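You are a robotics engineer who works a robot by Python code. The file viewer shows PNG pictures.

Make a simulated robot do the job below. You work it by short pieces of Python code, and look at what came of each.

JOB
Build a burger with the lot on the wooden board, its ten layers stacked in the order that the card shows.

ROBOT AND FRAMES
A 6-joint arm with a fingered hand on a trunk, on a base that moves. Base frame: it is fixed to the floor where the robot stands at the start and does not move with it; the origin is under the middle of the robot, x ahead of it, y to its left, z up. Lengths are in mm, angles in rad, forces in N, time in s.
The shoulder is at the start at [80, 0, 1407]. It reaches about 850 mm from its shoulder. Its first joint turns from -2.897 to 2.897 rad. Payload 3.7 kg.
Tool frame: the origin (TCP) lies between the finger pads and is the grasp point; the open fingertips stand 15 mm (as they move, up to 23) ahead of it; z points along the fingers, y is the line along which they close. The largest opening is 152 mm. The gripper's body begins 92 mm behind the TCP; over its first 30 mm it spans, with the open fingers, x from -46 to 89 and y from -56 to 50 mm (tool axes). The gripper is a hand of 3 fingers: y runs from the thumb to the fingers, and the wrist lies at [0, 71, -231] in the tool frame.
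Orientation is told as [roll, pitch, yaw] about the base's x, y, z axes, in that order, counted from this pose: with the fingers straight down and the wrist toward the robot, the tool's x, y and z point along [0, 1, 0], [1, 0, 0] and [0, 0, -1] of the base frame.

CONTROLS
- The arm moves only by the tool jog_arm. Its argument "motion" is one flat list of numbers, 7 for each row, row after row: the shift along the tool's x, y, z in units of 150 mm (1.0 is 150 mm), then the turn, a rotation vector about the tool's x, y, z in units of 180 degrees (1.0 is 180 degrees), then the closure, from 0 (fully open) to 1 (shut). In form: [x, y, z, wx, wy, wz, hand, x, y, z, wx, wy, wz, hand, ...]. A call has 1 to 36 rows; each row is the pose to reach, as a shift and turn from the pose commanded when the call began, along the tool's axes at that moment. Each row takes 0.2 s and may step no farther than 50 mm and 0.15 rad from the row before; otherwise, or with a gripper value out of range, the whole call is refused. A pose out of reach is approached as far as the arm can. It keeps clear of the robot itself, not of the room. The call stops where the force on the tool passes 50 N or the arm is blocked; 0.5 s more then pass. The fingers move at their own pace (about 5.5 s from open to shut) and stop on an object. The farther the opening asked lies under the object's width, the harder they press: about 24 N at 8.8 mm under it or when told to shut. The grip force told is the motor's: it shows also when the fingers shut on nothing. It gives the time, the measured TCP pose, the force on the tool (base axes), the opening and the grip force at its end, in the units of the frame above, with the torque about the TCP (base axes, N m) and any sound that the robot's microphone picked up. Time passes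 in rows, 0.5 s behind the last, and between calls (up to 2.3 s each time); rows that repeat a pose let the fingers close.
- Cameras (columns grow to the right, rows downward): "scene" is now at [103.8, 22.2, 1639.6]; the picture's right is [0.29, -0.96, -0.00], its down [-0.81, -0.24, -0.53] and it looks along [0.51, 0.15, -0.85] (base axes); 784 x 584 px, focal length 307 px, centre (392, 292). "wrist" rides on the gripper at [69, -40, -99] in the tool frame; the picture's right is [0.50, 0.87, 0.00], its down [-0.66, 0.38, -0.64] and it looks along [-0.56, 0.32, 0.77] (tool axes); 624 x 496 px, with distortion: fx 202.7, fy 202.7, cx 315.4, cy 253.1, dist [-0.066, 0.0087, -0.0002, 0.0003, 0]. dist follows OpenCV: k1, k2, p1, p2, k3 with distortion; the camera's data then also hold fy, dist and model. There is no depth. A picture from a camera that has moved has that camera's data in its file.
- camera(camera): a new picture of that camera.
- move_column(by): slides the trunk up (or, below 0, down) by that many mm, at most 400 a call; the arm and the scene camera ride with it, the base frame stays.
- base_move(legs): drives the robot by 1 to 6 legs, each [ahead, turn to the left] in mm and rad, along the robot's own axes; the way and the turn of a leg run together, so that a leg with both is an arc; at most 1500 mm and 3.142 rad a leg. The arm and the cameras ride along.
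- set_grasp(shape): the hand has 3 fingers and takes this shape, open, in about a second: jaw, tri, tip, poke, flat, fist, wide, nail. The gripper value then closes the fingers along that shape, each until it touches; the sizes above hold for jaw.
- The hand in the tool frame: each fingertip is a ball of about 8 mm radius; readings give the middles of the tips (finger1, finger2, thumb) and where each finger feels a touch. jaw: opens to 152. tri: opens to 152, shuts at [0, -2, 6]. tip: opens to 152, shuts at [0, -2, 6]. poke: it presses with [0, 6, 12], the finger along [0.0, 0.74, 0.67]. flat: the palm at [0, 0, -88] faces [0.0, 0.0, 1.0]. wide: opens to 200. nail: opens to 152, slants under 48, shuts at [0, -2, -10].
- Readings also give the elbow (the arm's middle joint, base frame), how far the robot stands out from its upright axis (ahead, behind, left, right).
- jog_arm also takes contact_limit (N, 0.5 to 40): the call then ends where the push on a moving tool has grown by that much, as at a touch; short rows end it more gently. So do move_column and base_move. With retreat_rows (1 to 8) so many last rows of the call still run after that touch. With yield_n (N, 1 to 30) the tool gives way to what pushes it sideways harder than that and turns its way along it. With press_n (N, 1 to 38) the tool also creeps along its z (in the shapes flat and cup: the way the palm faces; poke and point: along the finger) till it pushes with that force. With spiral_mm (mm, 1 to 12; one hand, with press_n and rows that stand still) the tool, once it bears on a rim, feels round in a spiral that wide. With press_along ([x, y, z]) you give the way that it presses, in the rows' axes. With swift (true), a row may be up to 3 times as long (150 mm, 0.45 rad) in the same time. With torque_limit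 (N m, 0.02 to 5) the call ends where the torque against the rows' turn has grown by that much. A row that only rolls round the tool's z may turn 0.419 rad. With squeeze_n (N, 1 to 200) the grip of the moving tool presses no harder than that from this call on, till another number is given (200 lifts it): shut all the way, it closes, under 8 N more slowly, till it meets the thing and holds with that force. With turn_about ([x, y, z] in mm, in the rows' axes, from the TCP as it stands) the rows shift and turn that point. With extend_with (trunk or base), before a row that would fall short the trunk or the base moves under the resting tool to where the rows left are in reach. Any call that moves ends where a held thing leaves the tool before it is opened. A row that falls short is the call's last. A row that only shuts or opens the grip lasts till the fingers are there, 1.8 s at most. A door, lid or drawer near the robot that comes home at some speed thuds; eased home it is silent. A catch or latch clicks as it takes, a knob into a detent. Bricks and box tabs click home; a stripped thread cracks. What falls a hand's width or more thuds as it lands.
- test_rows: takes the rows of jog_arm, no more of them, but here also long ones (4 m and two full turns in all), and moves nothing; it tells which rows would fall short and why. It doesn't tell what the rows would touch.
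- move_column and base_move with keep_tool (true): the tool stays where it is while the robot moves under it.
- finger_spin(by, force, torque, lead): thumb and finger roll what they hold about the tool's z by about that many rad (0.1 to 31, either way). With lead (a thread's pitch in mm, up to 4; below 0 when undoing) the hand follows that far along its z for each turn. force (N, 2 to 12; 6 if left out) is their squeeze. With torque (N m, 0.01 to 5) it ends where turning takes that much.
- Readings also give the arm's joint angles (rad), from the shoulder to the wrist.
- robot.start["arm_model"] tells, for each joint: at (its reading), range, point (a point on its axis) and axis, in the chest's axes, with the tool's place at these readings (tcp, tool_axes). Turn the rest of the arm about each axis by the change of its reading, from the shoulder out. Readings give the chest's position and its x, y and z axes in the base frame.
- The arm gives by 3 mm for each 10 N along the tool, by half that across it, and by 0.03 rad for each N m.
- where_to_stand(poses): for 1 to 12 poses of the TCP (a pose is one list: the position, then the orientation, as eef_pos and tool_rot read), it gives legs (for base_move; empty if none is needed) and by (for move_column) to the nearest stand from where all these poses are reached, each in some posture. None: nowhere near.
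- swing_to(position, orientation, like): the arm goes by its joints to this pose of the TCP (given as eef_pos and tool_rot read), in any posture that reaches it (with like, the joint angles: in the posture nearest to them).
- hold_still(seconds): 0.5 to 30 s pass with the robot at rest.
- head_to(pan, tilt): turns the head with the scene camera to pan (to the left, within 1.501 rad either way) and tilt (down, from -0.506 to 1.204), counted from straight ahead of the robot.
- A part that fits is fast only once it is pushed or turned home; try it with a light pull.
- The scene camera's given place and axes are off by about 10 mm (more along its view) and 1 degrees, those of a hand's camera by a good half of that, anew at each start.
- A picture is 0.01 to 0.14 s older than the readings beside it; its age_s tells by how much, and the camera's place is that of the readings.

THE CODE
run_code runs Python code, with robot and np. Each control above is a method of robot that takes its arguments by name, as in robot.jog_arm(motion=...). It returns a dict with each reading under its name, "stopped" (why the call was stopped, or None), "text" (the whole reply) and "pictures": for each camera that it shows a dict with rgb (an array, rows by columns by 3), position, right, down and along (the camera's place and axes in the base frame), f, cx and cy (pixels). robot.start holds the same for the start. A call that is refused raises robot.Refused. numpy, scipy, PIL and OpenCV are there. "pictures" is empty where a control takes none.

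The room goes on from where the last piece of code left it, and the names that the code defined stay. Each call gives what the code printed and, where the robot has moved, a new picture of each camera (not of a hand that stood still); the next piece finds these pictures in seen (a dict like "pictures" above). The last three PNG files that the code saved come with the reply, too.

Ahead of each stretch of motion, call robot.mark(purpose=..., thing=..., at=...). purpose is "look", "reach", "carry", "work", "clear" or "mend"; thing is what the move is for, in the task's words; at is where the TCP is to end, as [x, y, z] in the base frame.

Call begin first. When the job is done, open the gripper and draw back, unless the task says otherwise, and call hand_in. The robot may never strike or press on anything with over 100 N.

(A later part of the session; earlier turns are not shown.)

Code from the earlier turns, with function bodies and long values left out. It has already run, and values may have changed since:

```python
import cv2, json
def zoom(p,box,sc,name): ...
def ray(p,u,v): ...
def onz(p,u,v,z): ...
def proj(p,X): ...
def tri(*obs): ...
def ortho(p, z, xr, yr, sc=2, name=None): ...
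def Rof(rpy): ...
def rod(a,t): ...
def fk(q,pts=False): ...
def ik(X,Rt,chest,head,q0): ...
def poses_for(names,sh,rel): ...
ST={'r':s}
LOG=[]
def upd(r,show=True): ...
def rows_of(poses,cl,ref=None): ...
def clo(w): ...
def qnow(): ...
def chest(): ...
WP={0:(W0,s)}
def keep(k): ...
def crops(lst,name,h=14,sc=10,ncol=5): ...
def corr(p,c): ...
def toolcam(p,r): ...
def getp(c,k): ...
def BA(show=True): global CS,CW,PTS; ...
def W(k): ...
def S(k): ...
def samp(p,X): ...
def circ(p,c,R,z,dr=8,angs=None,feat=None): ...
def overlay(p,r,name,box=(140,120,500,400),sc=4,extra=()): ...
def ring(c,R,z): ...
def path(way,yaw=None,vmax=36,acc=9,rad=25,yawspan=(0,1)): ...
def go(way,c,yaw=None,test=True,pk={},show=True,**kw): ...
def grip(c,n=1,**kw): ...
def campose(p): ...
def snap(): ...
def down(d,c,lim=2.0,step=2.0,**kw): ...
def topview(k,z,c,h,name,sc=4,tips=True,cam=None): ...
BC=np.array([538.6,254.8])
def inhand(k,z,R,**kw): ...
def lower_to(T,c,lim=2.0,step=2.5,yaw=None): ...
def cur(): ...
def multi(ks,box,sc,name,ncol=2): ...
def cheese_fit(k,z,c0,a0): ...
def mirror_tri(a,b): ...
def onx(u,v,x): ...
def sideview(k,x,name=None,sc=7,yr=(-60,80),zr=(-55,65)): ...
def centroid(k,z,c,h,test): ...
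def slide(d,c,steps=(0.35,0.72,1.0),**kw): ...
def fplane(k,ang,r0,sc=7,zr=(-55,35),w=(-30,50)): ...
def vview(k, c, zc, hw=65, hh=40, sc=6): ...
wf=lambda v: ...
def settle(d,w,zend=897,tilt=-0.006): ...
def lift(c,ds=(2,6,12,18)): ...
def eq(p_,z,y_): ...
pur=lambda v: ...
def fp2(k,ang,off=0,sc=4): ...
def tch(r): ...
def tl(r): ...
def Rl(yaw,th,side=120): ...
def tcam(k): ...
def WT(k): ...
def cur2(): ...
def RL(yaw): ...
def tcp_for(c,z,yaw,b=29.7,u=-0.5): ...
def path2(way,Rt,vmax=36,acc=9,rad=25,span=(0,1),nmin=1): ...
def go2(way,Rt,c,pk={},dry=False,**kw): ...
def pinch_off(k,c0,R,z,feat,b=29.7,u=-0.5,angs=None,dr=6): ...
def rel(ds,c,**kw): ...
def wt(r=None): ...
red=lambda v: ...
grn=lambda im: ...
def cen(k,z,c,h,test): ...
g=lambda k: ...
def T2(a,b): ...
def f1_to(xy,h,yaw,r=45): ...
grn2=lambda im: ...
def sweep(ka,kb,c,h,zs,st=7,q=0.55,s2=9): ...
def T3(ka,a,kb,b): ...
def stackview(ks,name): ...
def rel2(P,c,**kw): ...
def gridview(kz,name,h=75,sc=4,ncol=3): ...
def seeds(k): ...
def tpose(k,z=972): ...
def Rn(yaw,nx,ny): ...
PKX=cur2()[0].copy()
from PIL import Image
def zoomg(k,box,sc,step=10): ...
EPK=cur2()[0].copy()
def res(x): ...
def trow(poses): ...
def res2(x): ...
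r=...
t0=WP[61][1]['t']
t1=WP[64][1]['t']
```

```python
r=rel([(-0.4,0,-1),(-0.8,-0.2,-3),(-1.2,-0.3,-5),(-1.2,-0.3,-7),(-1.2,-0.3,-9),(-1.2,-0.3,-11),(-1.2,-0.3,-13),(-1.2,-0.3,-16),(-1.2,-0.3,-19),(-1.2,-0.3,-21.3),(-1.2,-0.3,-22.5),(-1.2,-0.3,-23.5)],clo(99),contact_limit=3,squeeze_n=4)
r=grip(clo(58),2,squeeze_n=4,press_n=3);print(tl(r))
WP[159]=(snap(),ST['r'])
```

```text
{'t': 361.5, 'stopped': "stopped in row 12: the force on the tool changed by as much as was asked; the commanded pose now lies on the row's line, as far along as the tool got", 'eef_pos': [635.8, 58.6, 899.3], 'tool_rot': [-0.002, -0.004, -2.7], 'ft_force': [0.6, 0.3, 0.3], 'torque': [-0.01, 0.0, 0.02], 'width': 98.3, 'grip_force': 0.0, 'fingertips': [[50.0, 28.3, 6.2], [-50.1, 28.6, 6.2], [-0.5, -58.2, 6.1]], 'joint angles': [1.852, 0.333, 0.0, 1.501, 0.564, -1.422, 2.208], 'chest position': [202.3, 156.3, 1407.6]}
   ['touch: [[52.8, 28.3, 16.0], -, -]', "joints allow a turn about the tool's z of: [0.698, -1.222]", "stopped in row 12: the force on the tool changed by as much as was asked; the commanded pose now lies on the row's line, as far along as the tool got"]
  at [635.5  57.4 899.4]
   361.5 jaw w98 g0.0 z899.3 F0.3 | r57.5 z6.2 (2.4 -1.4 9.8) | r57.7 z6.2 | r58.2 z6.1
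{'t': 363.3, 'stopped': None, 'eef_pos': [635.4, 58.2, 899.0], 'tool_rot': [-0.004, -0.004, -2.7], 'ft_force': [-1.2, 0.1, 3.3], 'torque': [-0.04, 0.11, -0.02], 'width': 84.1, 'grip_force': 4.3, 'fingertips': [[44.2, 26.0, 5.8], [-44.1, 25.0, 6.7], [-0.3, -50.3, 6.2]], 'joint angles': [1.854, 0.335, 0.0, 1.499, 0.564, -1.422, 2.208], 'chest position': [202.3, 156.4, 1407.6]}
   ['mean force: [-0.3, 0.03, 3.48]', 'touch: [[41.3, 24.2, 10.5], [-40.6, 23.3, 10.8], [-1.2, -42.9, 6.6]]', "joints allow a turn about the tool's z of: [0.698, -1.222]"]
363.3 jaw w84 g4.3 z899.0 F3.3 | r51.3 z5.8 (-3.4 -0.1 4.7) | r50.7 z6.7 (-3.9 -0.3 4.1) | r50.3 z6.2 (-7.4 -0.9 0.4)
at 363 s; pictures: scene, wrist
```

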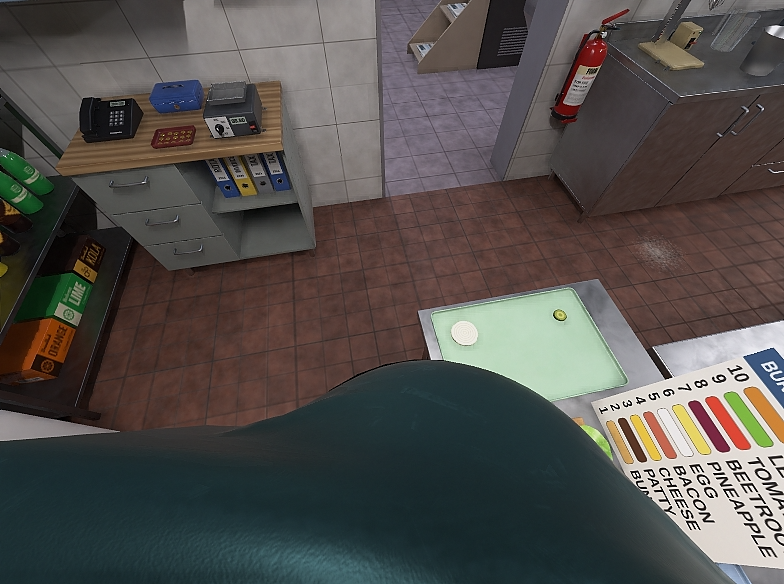

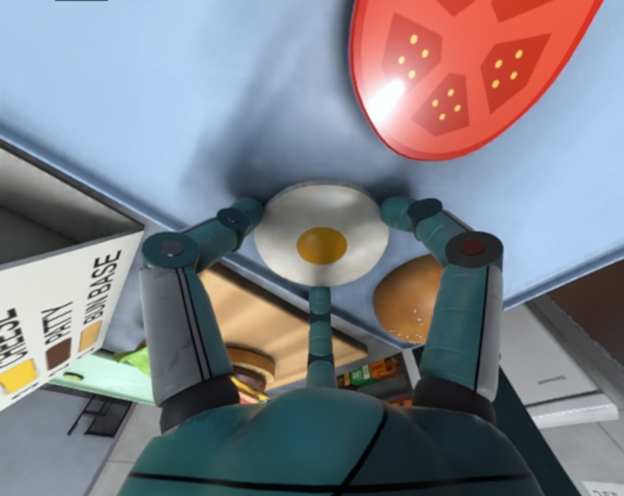

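```python
AX=np.array(BC)+[2,5]
robot.mark(purpose='mend',thing='egg',at=[AX[0],AX[1],952])
r=rel([(0,0,2),(0,0,7),(0,0,14),(0,0,20)],clo(58))
if r['grip_force']>2.5 and r['width']>78 and not r['stopped']:
    X,R=cur2()
    r=go2([X+[0,0,40],[AX[0]+25,AX[1]-60,978],np.r_[AX,975],np.r_[AX,961]],Rof([0,0,-2.45]),clo(58),pk=dict(vmax=30,acc=7))
    print(tl(r))
WP[160]=(snap(),ST['r'])
gridview([(156,936),(160,936),(160,952)],'g.png',h=80,sc=4,ncol=3)
```

```text
{'t': 364.4, 'stopped': None, 'eef_pos': [636.4, 59.3, 918.0], 'tool_rot': [-0.002, -0.002, -2.7], 'ft_force': [-0.6, -0.6, -0.9], 'torque': [0.0, -0.01, -0.06], 'width': 83.7, 'grip_force': 4.6, 'fingertips': [[43.6, 25.1, 6.4], [-42.3, 24.9, 6.3], [-0.3, -50.3, 6.2]], 'joint angles': [1.854, 0.342, 0.0, 1.559, 0.562, -1.477, 2.239], 'chest position': [202.5, 156.2, 1407.6]}
   ['touch: [[37.8, 22.3, 6.7], [-37.1, 22.5, 6.9], [-0.8, -44.0, 7.3]]', "joints allow a turn about the tool's z of: [0.698, -1.047]"]
  at [635.9  58.2 918.3]
   364.4 jaw w84 g4.6 z918.0 F-0.9 | r50.3 z6.4 (-6.4 0.5 0.3) | r49.1 z6.3 (-5.7 -0.5 0.6) | r50.3 z6.2 (-6.3 -0.5 1.1)
{'t': 367.5, 'stopped': None, 'eef_pos': [540.3, 261.3, 961.1], 'tool_rot': [-0.001, 0.002, -2.457], 'ft_force': [0.1, 0.5, -0.9], 'torque': [0.02, -0.01, -0.01], 'width': 83.1, 'grip_force': 4.3, 'fingertips': [[42.8, 25.5, 5.4], [-42.2, 25.5, 6.0], [-0.3, -50.3, 6.2]], 'joint angles': [1.393, -0.005, 0.0, 2.21, 0.459, -1.646, 2.555], 'chest position': [202.4, 156.2, 1407.6]}
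   ['touch: [[37.4, 23.0, 8.4], [-35.5, 21.3, 7.2], [-0.9, -44.4, 7.0]]', "joints allow a turn about the tool's z of: [0.349, -0.698]"]
  at [538.5 260.8 961.7]
367.5 jaw w83 g4.3 z961.1 F-0.9 | r49.8 z5.4 (-5.9 0.5 3.0) | r49.3 z6.0 (-7.9 0.3 1.2) | r50.3 z6.2 (-5.9 -0.6 0.8)
at 367 s; pictures: scene, wrist, g.png
```

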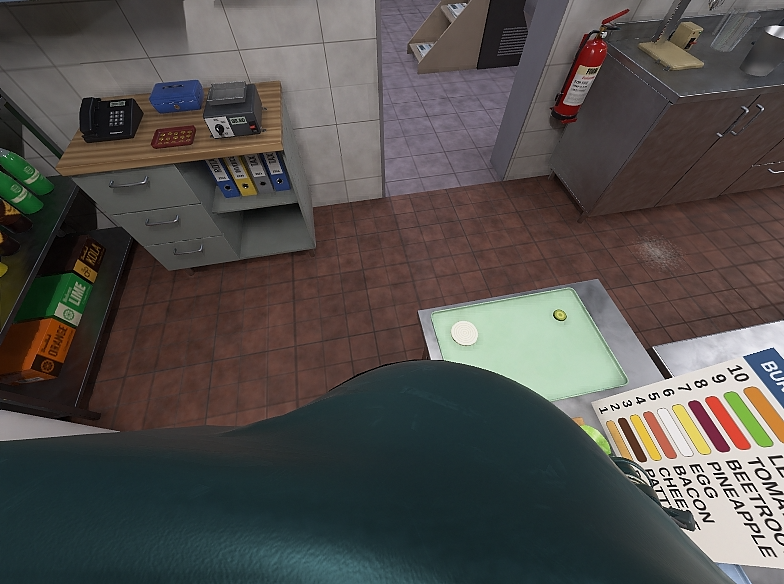

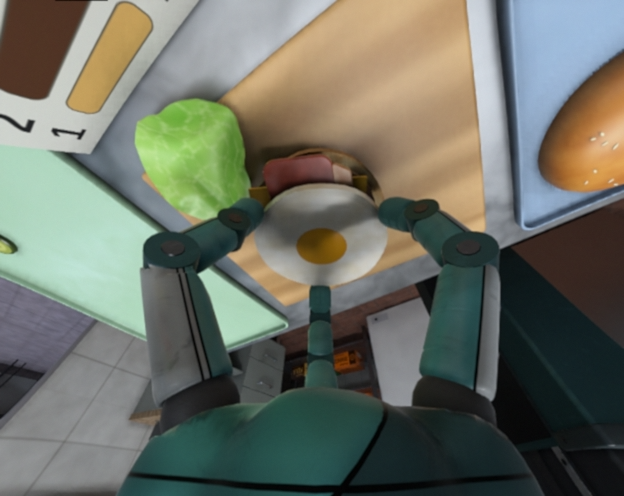

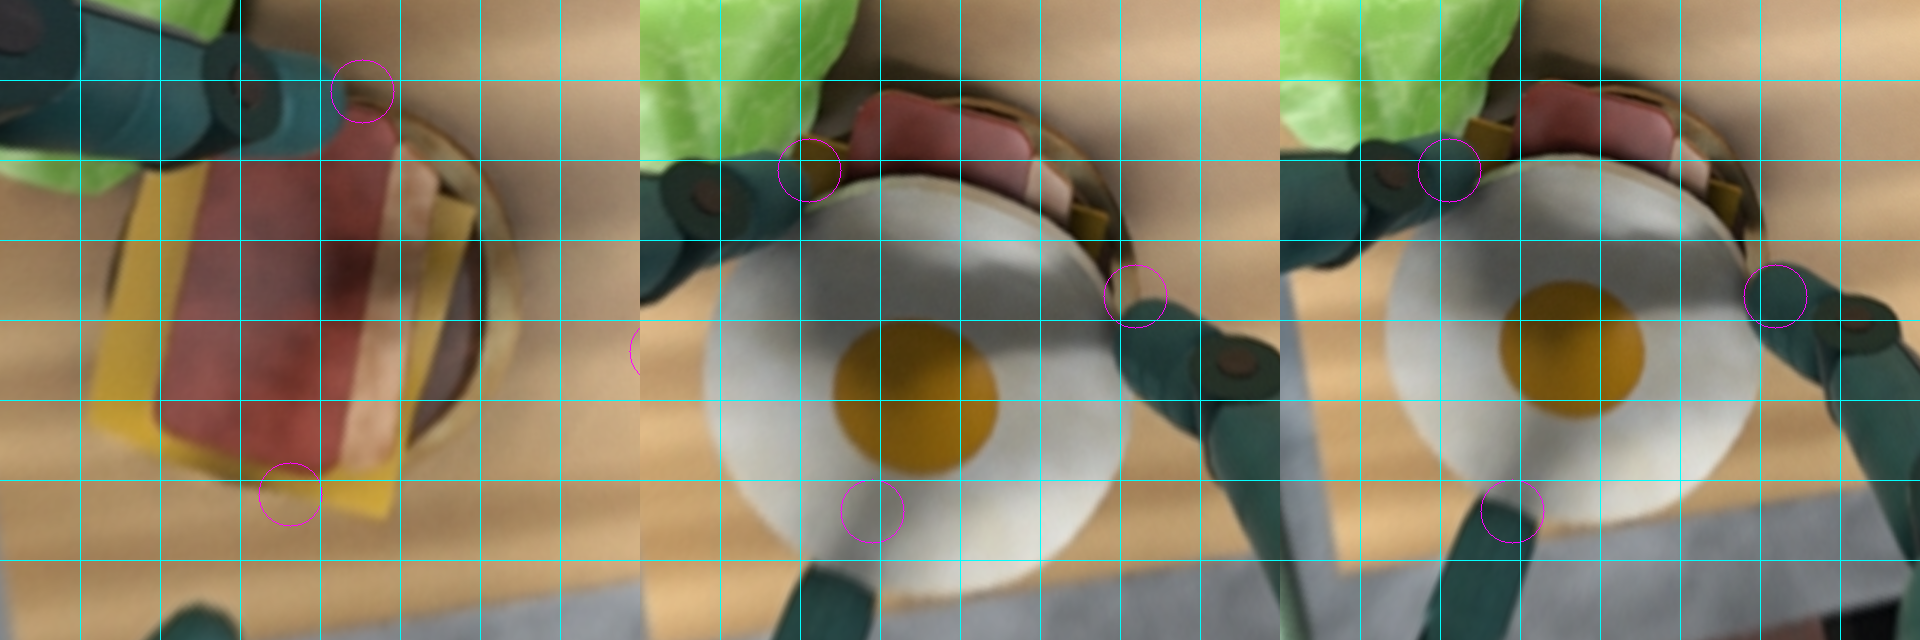

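```python
r=rel([(1.5,-0.3,-2),(3,-0.6,-5),(3.2,-0.6,-7.5),(3.2,-0.6,-9),(3.2,-0.6,-10.2)],clo(58),contact_limit=1.5)
r=grip(clo(102),1)
robot.mark(purpose='mend',thing='pineapple, beetroot and tomato',at=[691.5,-45.3,900.5])
X,R=cur2()
r=go2([X+[0,0,22],X+[6,-12,36]],Rof([0,0,-2.5]),clo(102),pk=dict(vmax=12,acc=4))
WP[161]=(snap(),ST['r'])
print(circ(WT(161),AX,46,944,dr=6))
gridview([(161,944)],'g.png',h=80,sc=5,ncol=1);print(PKX)
```

```text
{'t': 369.1, 'stopped': "stopped in row 5: the force on the tool changed by as much as was asked; the commanded pose now lies on the row's line, as far along as the tool got", 'eef_pos': [543.4, 259.8, 953.1], 'tool_rot': [0.001, 0.002, -2.455], 'ft_force': [-0.3, -0.1, -0.2], 'torque': [-0.02, -0.05, 0.03], 'width': 82.7, 'grip_force': 4.4, 'fingertips': [[42.8, 25.5, 5.4], [-42.6, 24.5, 5.4], [-0.3, -50.3, 6.2]], 'joint angles': [1.396, -0.01, 0.0, 2.176, 0.459, -1.613, 2.536], 'chest position': [202.3, 156.3, 1407.6]}
   ['touch: [[37.0, 23.2, 7.3], [-36.9, 21.1, 6.5], [-1.7, -42.2, 8.0]]', "joints allow a turn about the tool's z of: [0.349, -0.698]", "stopped in row 5: the force on the tool changed by as much as was asked; the commanded pose now lies on the row's line, as far along as the tool got"]
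  at [543.1 258.6 953.4]
   369.1 jaw w83 g4.4 z953.1 F-0.2 | r49.8 z5.4 (-6.2 0.9 1.9) | r49.1 z5.4 (-6.6 0.1 1.1) | r50.3 z6.2 (-8.1 -1.4 1.8)
{'t': 370.4, 'stopped': None, 'eef_pos': [543.5, 259.8, 953.1], 'tool_rot': [0.001, 0.002, -2.457], 'ft_force': [0.1, 0.7, 0.4], 'torque': [0.0, -0.04, 0.0], 'width': 100.2, 'grip_force': 0.1, 'fingertips': [[50.9, 30.1, 5.9], [-51.4, 29.3, 6.1], [0.4, -58.9, 6.1]], 'joint angles': [1.396, -0.009, 0.0, 2.176, 0.459, -1.613, 2.536], 'chest position': [202.3, 156.3, 1407.6]}
   ['mean force: [0.1, -0.16, 0.12]', "joints allow a turn about the tool's z of: [0.349, -0.698]"]
{'t': 371.9, 'stopped': None, 'eef_pos': [550.4, 247.6, 987.0], 'tool_rot': [0.003, 0.002, -2.489], 'ft_force': [0.1, -0.5, 0.0], 'torque': [0.0, 0.02, 0.01], 'width': 100.3, 'grip_force': 0.1, 'fingertips': [[50.9, 30.1, 5.9], [-51.4, 29.3, 6.1], [0.4, -58.9, 6.1]], 'joint angles': [1.428, 0.063, 0.0, 2.246, 0.463, -1.737, 2.597], 'chest position': [202.3, 156.1, 1407.6]}
   ["joints allow a turn about the tool's z of: [0.349, -0.524]"]
  at [550.3 246.8 988. ]
(array([541.2, 258.4,  47.9]), 0.48)
[691.52491393 -45.28214018 899.71480183]
at 372 s; pictures: scene, wrist, g.png
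```

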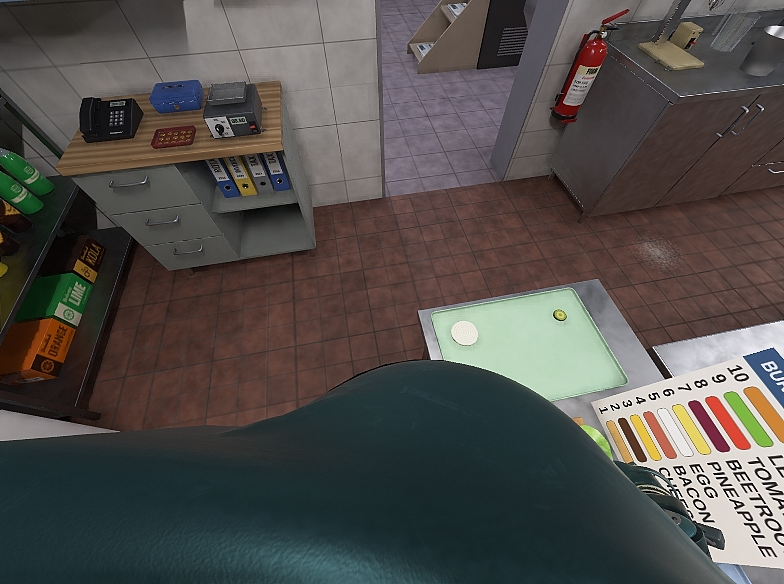

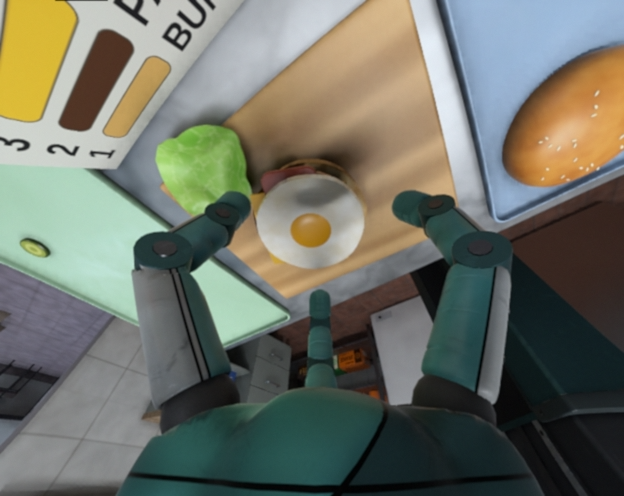

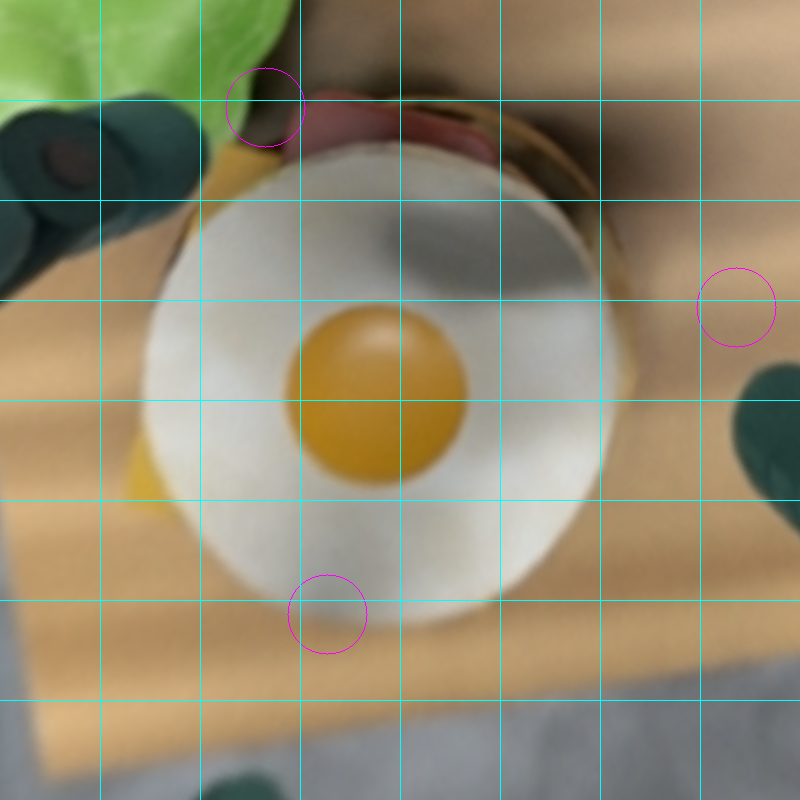

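```python
EG=np.array([542.,258.3])
r=go2([[660,20,985],[690.5,-46,955],[690.5,-46,915]],Rof([0,0,-2.75]),clo(102),pk=dict(vmax=38,acc=9,span=(0,0.8)))
WP[162]=(snap(),ST['r'])
print(campose(WP[162][0])[0],campose(WP[142][0])[0])
for k in (142,162): print(circ(WT(k),PKX[:2]+[-2.5,5],38,912,dr=6))
Image.fromarray(np.hstack([topview(k,z,PKX[:2],70,None,4,cam=WT(k)) for k,z in ((142,894),(162,894),(162,912))])).save('g.png')
for r_ in LOG:
    if 303<=r_['t']<=313: print(tl(r_), np.round(r_['tool_rot'],3))
```

```text
{'t': 375.0, 'stopped': None, 'eef_pos': [687.6, -47.6, 914.5], 'tool_rot': [-0.001, -0.002, -2.757], 'ft_force': [-0.6, -0.1, -0.8], 'torque': [0.02, 0.02, 0.01], 'width': 100.3, 'grip_force': 0.0, 'fingertips': [[50.9, 30.1, 5.9], [-51.4, 29.3, 6.1], [0.4, -58.9, 6.1]], 'joint angles': [1.977, 0.677, 0.0, 0.963, 0.613, -1.297, 2.035], 'chest position': [202.4, 156.2, 1407.6]}
   ["joints allow a turn about the tool's z of: [0.698, -0.524]"]
  at [687.5 -48.  915.2]
[687.47684484 -48.19938902 915.741249  ] [691.27485655 -45.87023363 900.05800305]
(array([688.9, -39.4,  40.7]), 0.51)
(array([691.9, -41.4,  40. ]), 0.5)
304.1 jaw w91 g0.0 z956.7 F0.6 | r53.9 z6.5 | r54.2 z6.1 | r53.9 z5.0 [-0.049  0.056 -2.615]
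305.4 jaw w75 g7.0 z957.6 F0.5 | r45.3 z6.2 (-5.5 -0.2 -1.2) | r44.6 z6.3 (-3.8 -2.6 0.4) | r46.1 z5.5 (-5.1 0.5 0.6) [-0.049  0.056 -2.616]
306.7 jaw w74 g7.1 z971.1 F-1.4 | r45.3 z6.2 (-5.9 -0.5 0.0) | r44.0 z6.0 (-4.4 -1.8 -1.8) | r46.1 z5.5 (-6.0 0.9 -0.4) [ 0.019 -0.015 -2.625]
310.1 jaw w74 g7.0 z911.4 F-0.9 | r45.3 z6.2 (-6.0 0.4 0.2) | r44.0 z6.0 (-5.2 -2.1 -1.1) | r46.1 z5.5 (-5.8 0.8 -0.5) [ 0.000e+00 -1.000e-03 -2.748e+00]
311.9 jaw w74 g7.7 z899.2 F0.0 | r45.3 z6.2 (-6.4 -0.7 0.7) | r44.0 z6.0 (-5.4 -0.4 -0.3) | r46.1 z5.5 (-5.5 0.8 -0.6) [ 5.000e-03 -1.000e-03 -2.744e+00]
at 375 s; pictures: scene, wrist, g.png
```

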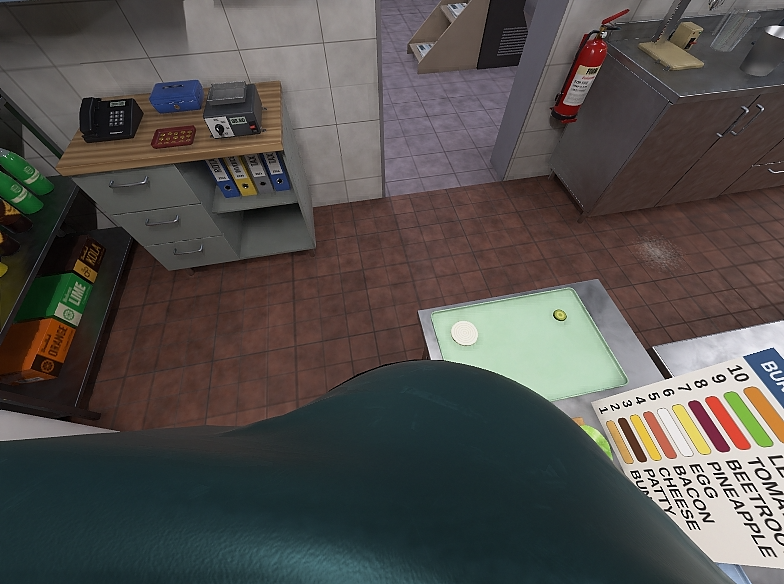

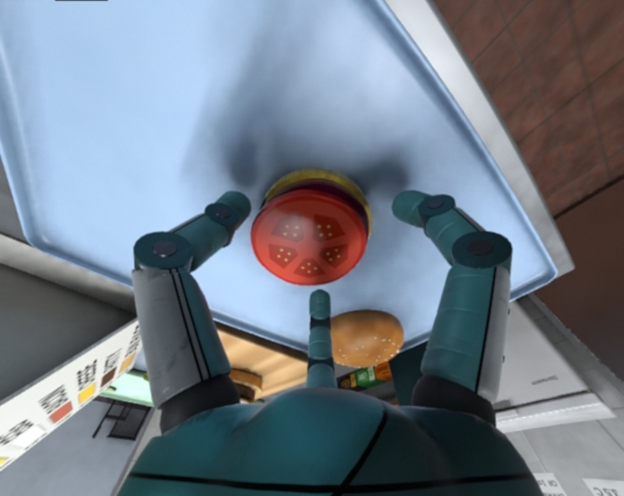

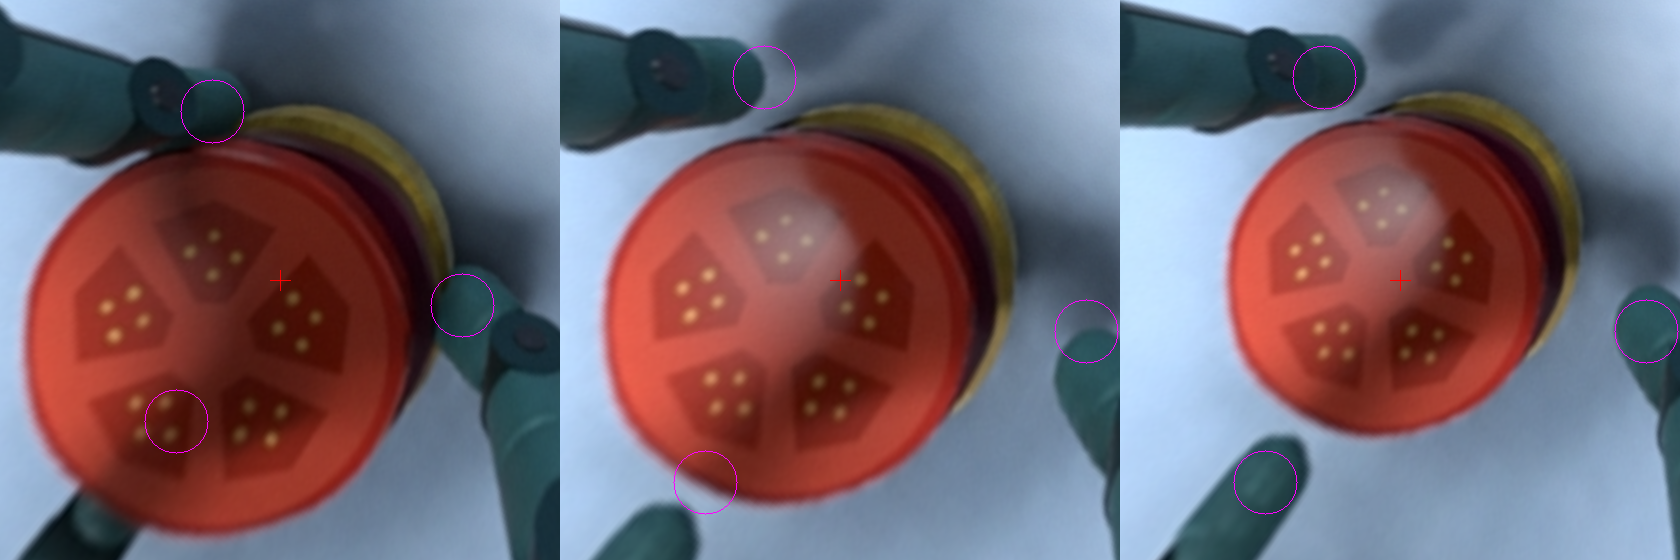

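```python
r=rel([(1.8,1,-3),(3.6,2,-7),(4.3,2.3,-11),(4.3,2.3,-13.6),(4.3,2.3,-15.2)],clo(94),contact_limit=2.5)
r=grip(clo(55),1,squeeze_n=7);print(tl(r))
WP[163]=(snap(),ST['r'])
if r['grip_force']>4 and 70<r['width']<80:
    r=rel([(0,0,2),(0,0,7),(0,0,14),(0,0,19)],clo(55))
WP[164]=(snap(),ST['r'])
multi([163,164],(200,130,440,330),4,'m.png',2)
```

```text
{'t': 376.4, 'stopped': None, 'eef_pos': [691.0, -43.7, 900.5], 'tool_rot': [-0.001, 0.0, -2.755], 'ft_force': [0.3, -0.5, -0.6], 'torque': [-0.01, 0.0, -0.01], 'width': 93.9, 'grip_force': 0.0, 'fingertips': [[48.2, 28.0, 6.1], [-48.5, 27.9, 5.6], [0.4, -55.1, 5.8]], 'joint angles': [1.969, 0.688, 0.0, 0.883, 0.623, -1.236, 2.002], 'chest position': [202.5, 156.2, 1407.6]}
   ["joints allow a turn about the tool's z of: [0.698, -0.524]"]
  at [691.4 -44.4 900.9]
   376.4 jaw w94 g0.0 z900.5 F-0.6 | r55.7 z6.1 | r56.0 z5.6 | r55.1 z5.8
{'t': 377.6, 'stopped': None, 'eef_pos': [691.1, -44.1, 900.3], 'tool_rot': [0.001, -0.002, -2.757], 'ft_force': [-0.9, -0.1, 0.2], 'torque': [-0.06, 0.04, -0.01], 'width': 74.3, 'grip_force': 6.6, 'fingertips': [[39.8, 23.1, 5.3], [-39.1, 21.1, 6.1], [0.8, -45.2, 5.9]], 'joint angles': [1.967, 0.689, 0.0, 0.881, 0.621, -1.234, 2.002], 'chest position': [202.4, 156.1, 1407.6]}
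   ['mean force: [-0.03, -0.15, 0.32]', 'touch: [[34.8, 20.7, 7.0], [-33.4, 20.4, 4.7], [1.0, -39.3, 5.2]]', "joints allow a turn about the tool's z of: [0.698, -0.524]"]
377.6 jaw w74 g6.6 z900.3 F0.2 | r46.0 z5.3 (-5.5 0.4 1.7) | r44.4 z6.1 (-5.3 -2.2 -1.4) | r45.2 z5.9 (-5.9 0.2 -0.7)
{'t': 378.8, 'stopped': None, 'eef_pos': [692.7, -43.4, 917.3], 'tool_rot': [-0.001, 0.0, -2.757], 'ft_force': [-0.6, -0.3, -0.9], 'torque': [0.01, -0.02, 0.01], 'width': 74.0, 'grip_force': 7.2, 'fingertips': [[39.8, 23.1, 5.3], [-39.1, 21.1, 6.1], [0.8, -45.2, 5.9]], 'joint angles': [1.967, 0.682, 0.0, 0.965, 0.609, -1.295, 2.049], 'chest position': [202.7, 156.1, 1407.6]}
   ['touch: [[34.1, 20.1, 5.1], [-32.7, 20.1, 4.5], [1.2, -39.2, 4.2]]', "joints allow a turn about the tool's z of: [0.698, -0.524]"]
  at [692.1 -44.3 918.3]
   378.8 jaw w74 g7.2 z917.3 F-0.9 | r46.0 z5.3 (-6.4 0.3 -0.2) | r44.4 z6.1 (-6.0 -2.3 -1.6) | r45.2 z5.9 (-6.0 0.4 -1.7)
at 379 s; pictures: scene, wrist, m.png
```

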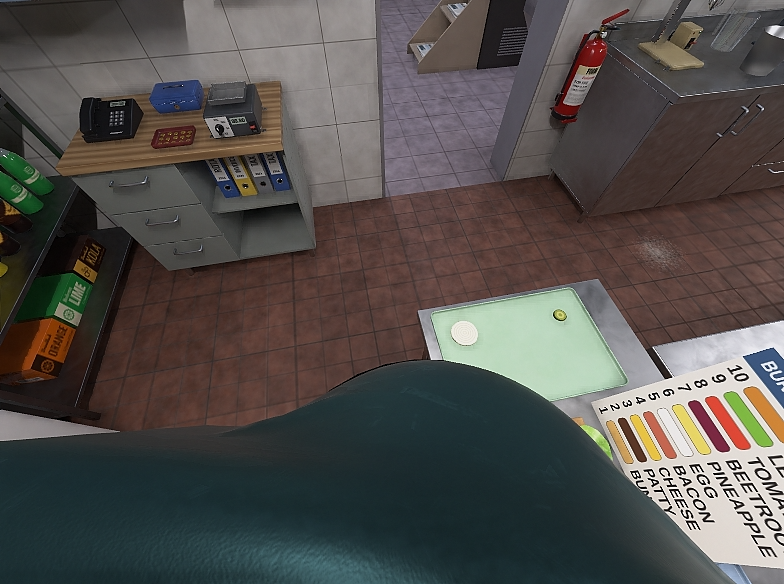

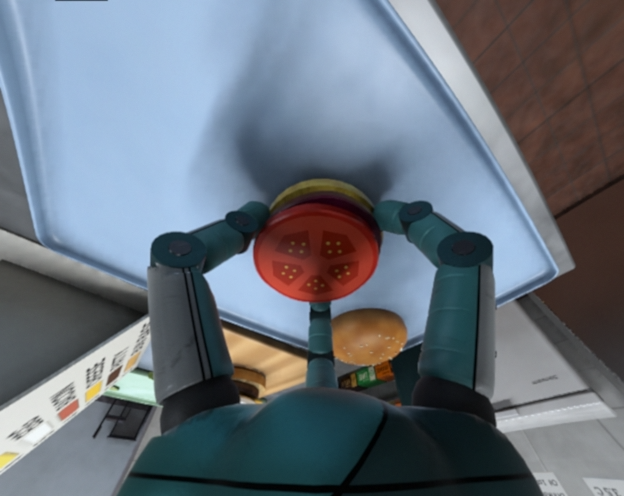

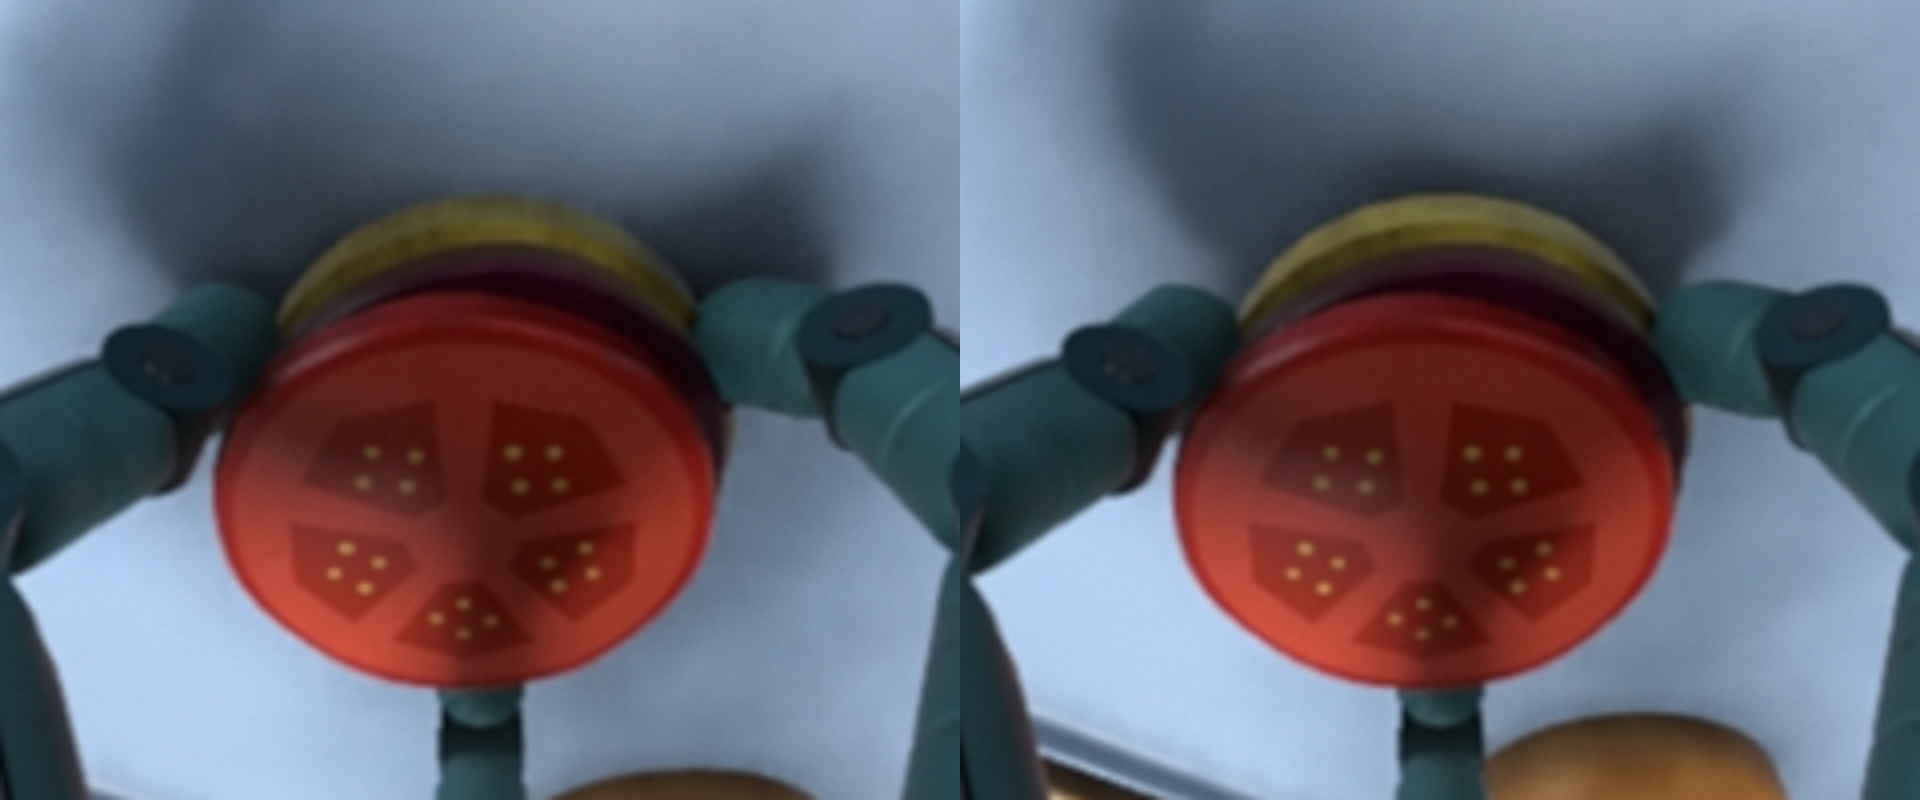

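```python
T=EG+[0.5,-0.8]
robot.mark(purpose='mend',thing='pineapple, beetroot and tomato',at=[T[0],T[1],962])
X,R=cur2()
r=go2([X+[-5,10,35],[T[0]+30,T[1]-65,988],np.r_[T,986],np.r_[T,972]],Rof([0,0,-2.45]),clo(55),pk=dict(vmax=32,acc=6))
print(tl(r))
WP[165]=(snap(),ST['r']);print(campose(WP[165][0])[0])
gridview([(161,944),(165,944)],'g.png',h=80,sc=5,ncol=2)
```

```text
{'t': 382.4, 'stopped': None, 'eef_pos': [542.2, 258.9, 971.3], 'tool_rot': [-0.002, -0.003, -2.454], 'ft_force': [-0.5, 0.5, -1.4], 'torque': [-0.02, 0.0, -0.03], 'width': 74.0, 'grip_force': 7.0, 'fingertips': [[39.8, 23.1, 5.3], [-39.1, 21.1, 6.1], [0.8, -45.2, 5.9]], 'joint angles': [1.396, 0.019, 0.0, 2.227, 0.461, -1.689, 2.571], 'chest position': [202.6, 156.3, 1407.6]}
   ['touch: [[34.1, 20.4, 5.2], [-32.8, 20.0, 4.7], [0.0, -40.2, 4.4]]', "joints allow a turn about the tool's z of: [0.349, -0.524]"]
  at [541.4 258.4 972.3]
382.4 jaw w74 g7.0 z971.3 F-1.4 | r46.0 z5.3 (-6.3 0.5 -0.1) | r44.4 z6.1 (-6.0 -2.2 -1.4) | r45.2 z5.9 (-5.0 -0.8 -1.5)
[540.88779984 257.98782958 973.04212279]
at 382 s; pictures: scene, wrist, g.png
```

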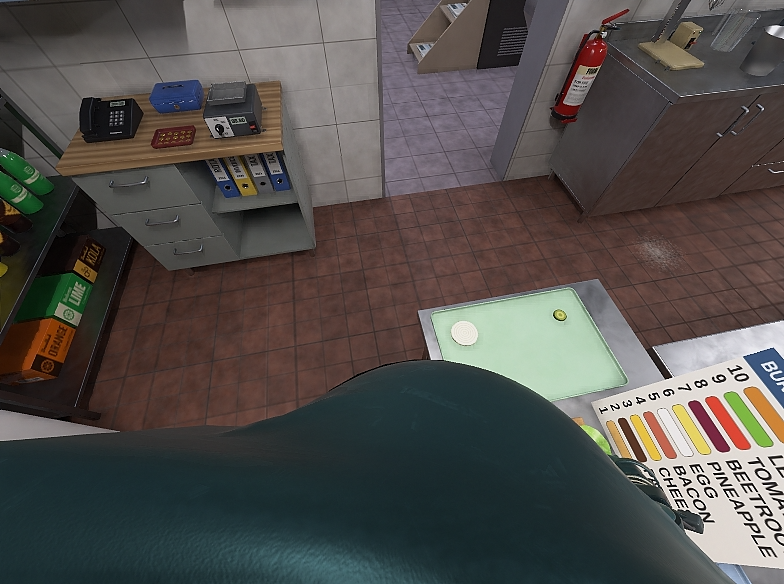

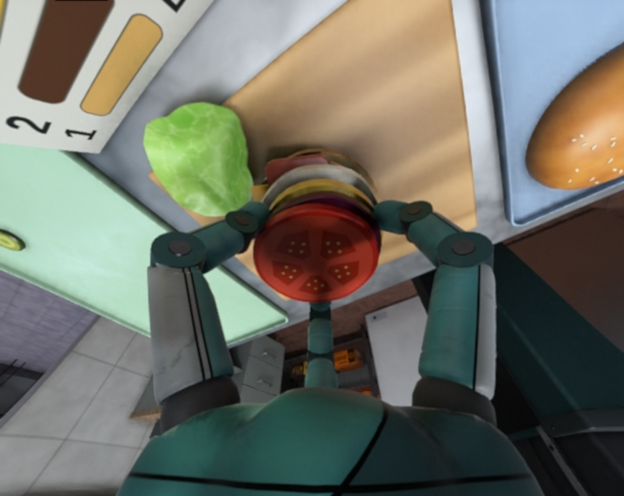

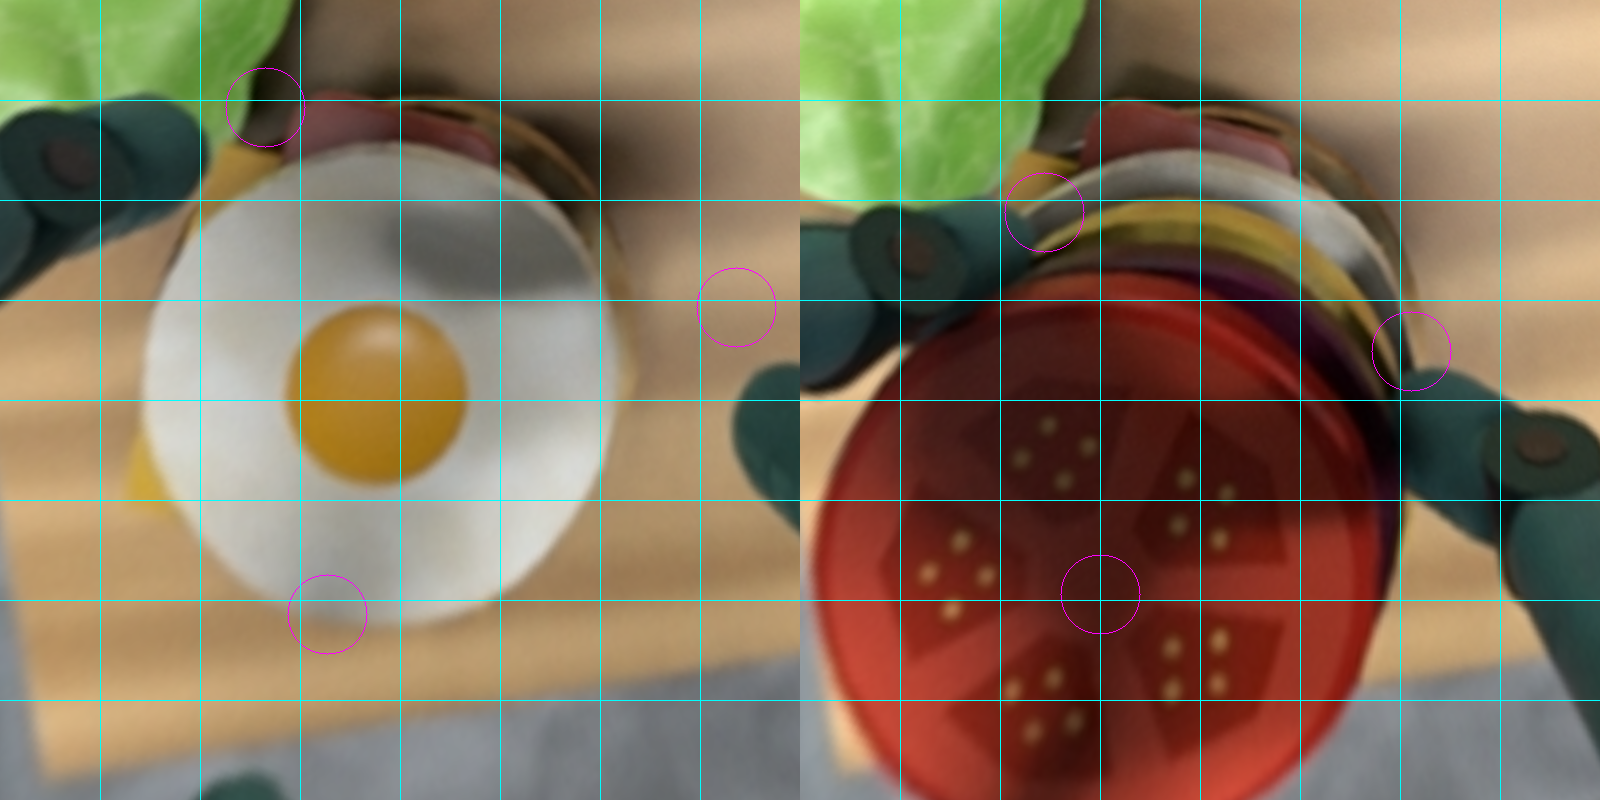

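```python
r=rel([(0,0,-2.5),(0,0,-5.5),(0,0,-7.5),(0,0,-9),(0,0,-10),(0,0,-11)],clo(55),contact_limit=2)
if cur2()[0][2]<965.5:
    r=grip(clo(100),1)
    robot.mark(purpose='reach',thing='lettuce',at=[610,335,930])
    X,R=cur2()
    r=go2([X+[0,0,38],X+[8,10,48]],Rof([0,0,-2.4]),clo(100),pk=dict(vmax=14,acc=4))
WP[166]=(snap(),ST['r'])
print(tpose(166,973))
gridview([(166,973)],'g.png',h=80,sc=5,ncol=1)
```

```text
{'t': 383.8, 'stopped': None, 'eef_pos': [543.8, 259.0, 961.8], 'tool_rot': [-0.002, -0.001, -2.454], 'ft_force': [-1.4, 0.1, 0.0], 'torque': [-0.01, 0.01, 0.0], 'width': 74.0, 'grip_force': 7.4, 'fingertips': [[39.8, 23.1, 5.3], [-39.1, 21.1, 6.1], [0.8, -45.2, 5.9]], 'joint angles': [1.398, 0.005, 0.0, 2.201, 0.461, -1.653, 2.553], 'chest position': [202.2, 156.3, 1407.6]}
   ['touch: [[34.3, 20.3, 4.6], [-32.6, 20.3, 5.0], [0.7, -39.1, 4.7]]', "joints allow a turn about the tool's z of: [0.349, -0.698]"]
  at [542.5 257.8 962.5]
   383.8 jaw w74 g7.4 z961.8 F0.0 | r46.0 z5.3 (-6.2 0.3 -0.7) | r44.4 z6.1 (-6.0 -2.6 -1.1) | r45.2 z5.9 (-6.1 -0.1 -1.2)
{'t': 385.2, 'stopped': None, 'eef_pos': [542.3, 258.9, 961.7], 'tool_rot': [-0.002, -0.001, -2.454], 'ft_force': [0.5, 0.3, 0.4], 'torque': [-0.01, -0.01, 0.02], 'width': 98.1, 'grip_force': 0.2, 'fingertips': [[49.6, 28.5, 5.4], [-49.3, 28.9, 5.8], [-0.3, -58.1, 5.8]], 'joint angles': [1.398, 0.002, 0.0, 2.201, 0.461, -1.649, 2.55], 'chest position': [202.3, 156.3, 1407.6]}
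   ['mean force: [0.14, 0.06, 0.01]', "joints allow a turn about the tool's z of: [0.349, -0.698]"]
{'t': 386.9, 'stopped': None, 'eef_pos': [549.7, 270.3, 1009.6], 'tool_rot': [0.003, 0.001, -2.398], 'ft_force': [0.4, 0.5, 0.8], 'torque': [0.02, -0.03, 0.01], 'width': 98.2, 'grip_force': 0.1, 'fingertips': [[49.6, 28.5, 5.4], [-49.3, 28.9, 5.8], [-0.3, -58.1, 5.8]], 'joint angles': [1.368, 0.112, 0.0, 2.286, 0.489, -1.829, 2.621], 'chest position': [202.4, 156.4, 1407.6]}
   ["joints allow a turn about the tool's z of: [0.349, -0.349]"]
  at [ 548.9  268.8 1010.1]
(20, array([541.3, 256.7, 973.2]), 'normal', array([ 0.023, -0.252,  0.967]), 20.82)
at 387 s; pictures: scene, wrist, g.png
```

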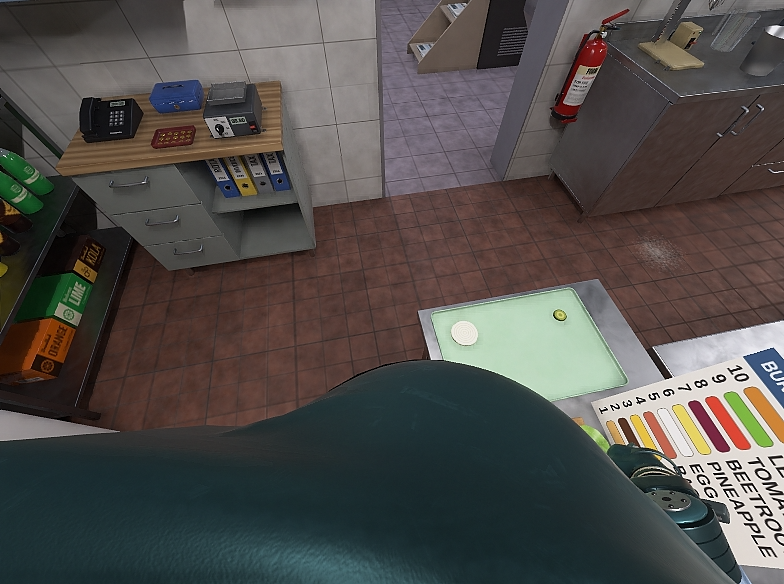

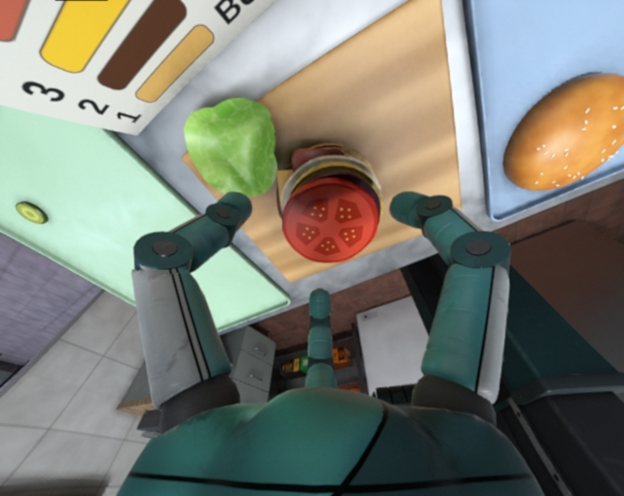

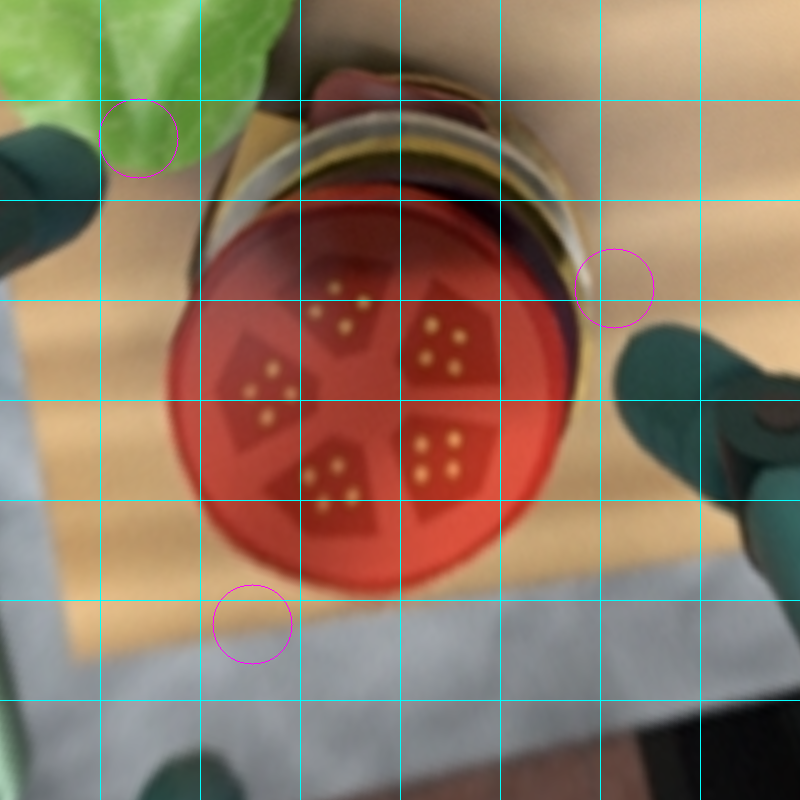

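```python
LC=np.array([605.,345.])
def gv(kz,c,name,h=80,sc=4,ncol=3):
    row=[topview(k,z,c,h,None,sc,cam=WT(k)) for k,z in kz];n=h*sc
    for im in row:
        for g_ in range(-80,81,20): cv2.line(im,(n+g_*sc,0),(n+g_*sc,2*n),(0,255,255),1);cv2.line(im,(0,n+g_*sc),(2*n,n+g_*sc),(0,255,255),1)
    while len(row)%ncol: row.append(row[0]*0)
    Image.fromarray(np.vstack([np.hstack(row[i:i+ncol]) for i in range(0,len(row),ncol)])).save(name)
gv([(k,900) for k in (143,149,151,155,160,166)],LC,'g.png')
for k in (143,149,151,155,160,166,157): print(k,WT(k)['position'].round(0))
Image.fromarray(np.hstack([zoomg(160,(125,85,275,235),6),zoomg(166,(150,70,300,220),6)])).save('m.png')
```

```text
143 [ 605.  195. 1081.]
149 [ 610.  232. 1056.]
151 [ 613.  182. 1088.]
155 [ 610.  229. 1078.]
160 [ 619.  232. 1069.]
166 [ 631.  244. 1117.]
157 [ 710.   10. 1019.]
at 387 s; pictures: g.png, m.png
```

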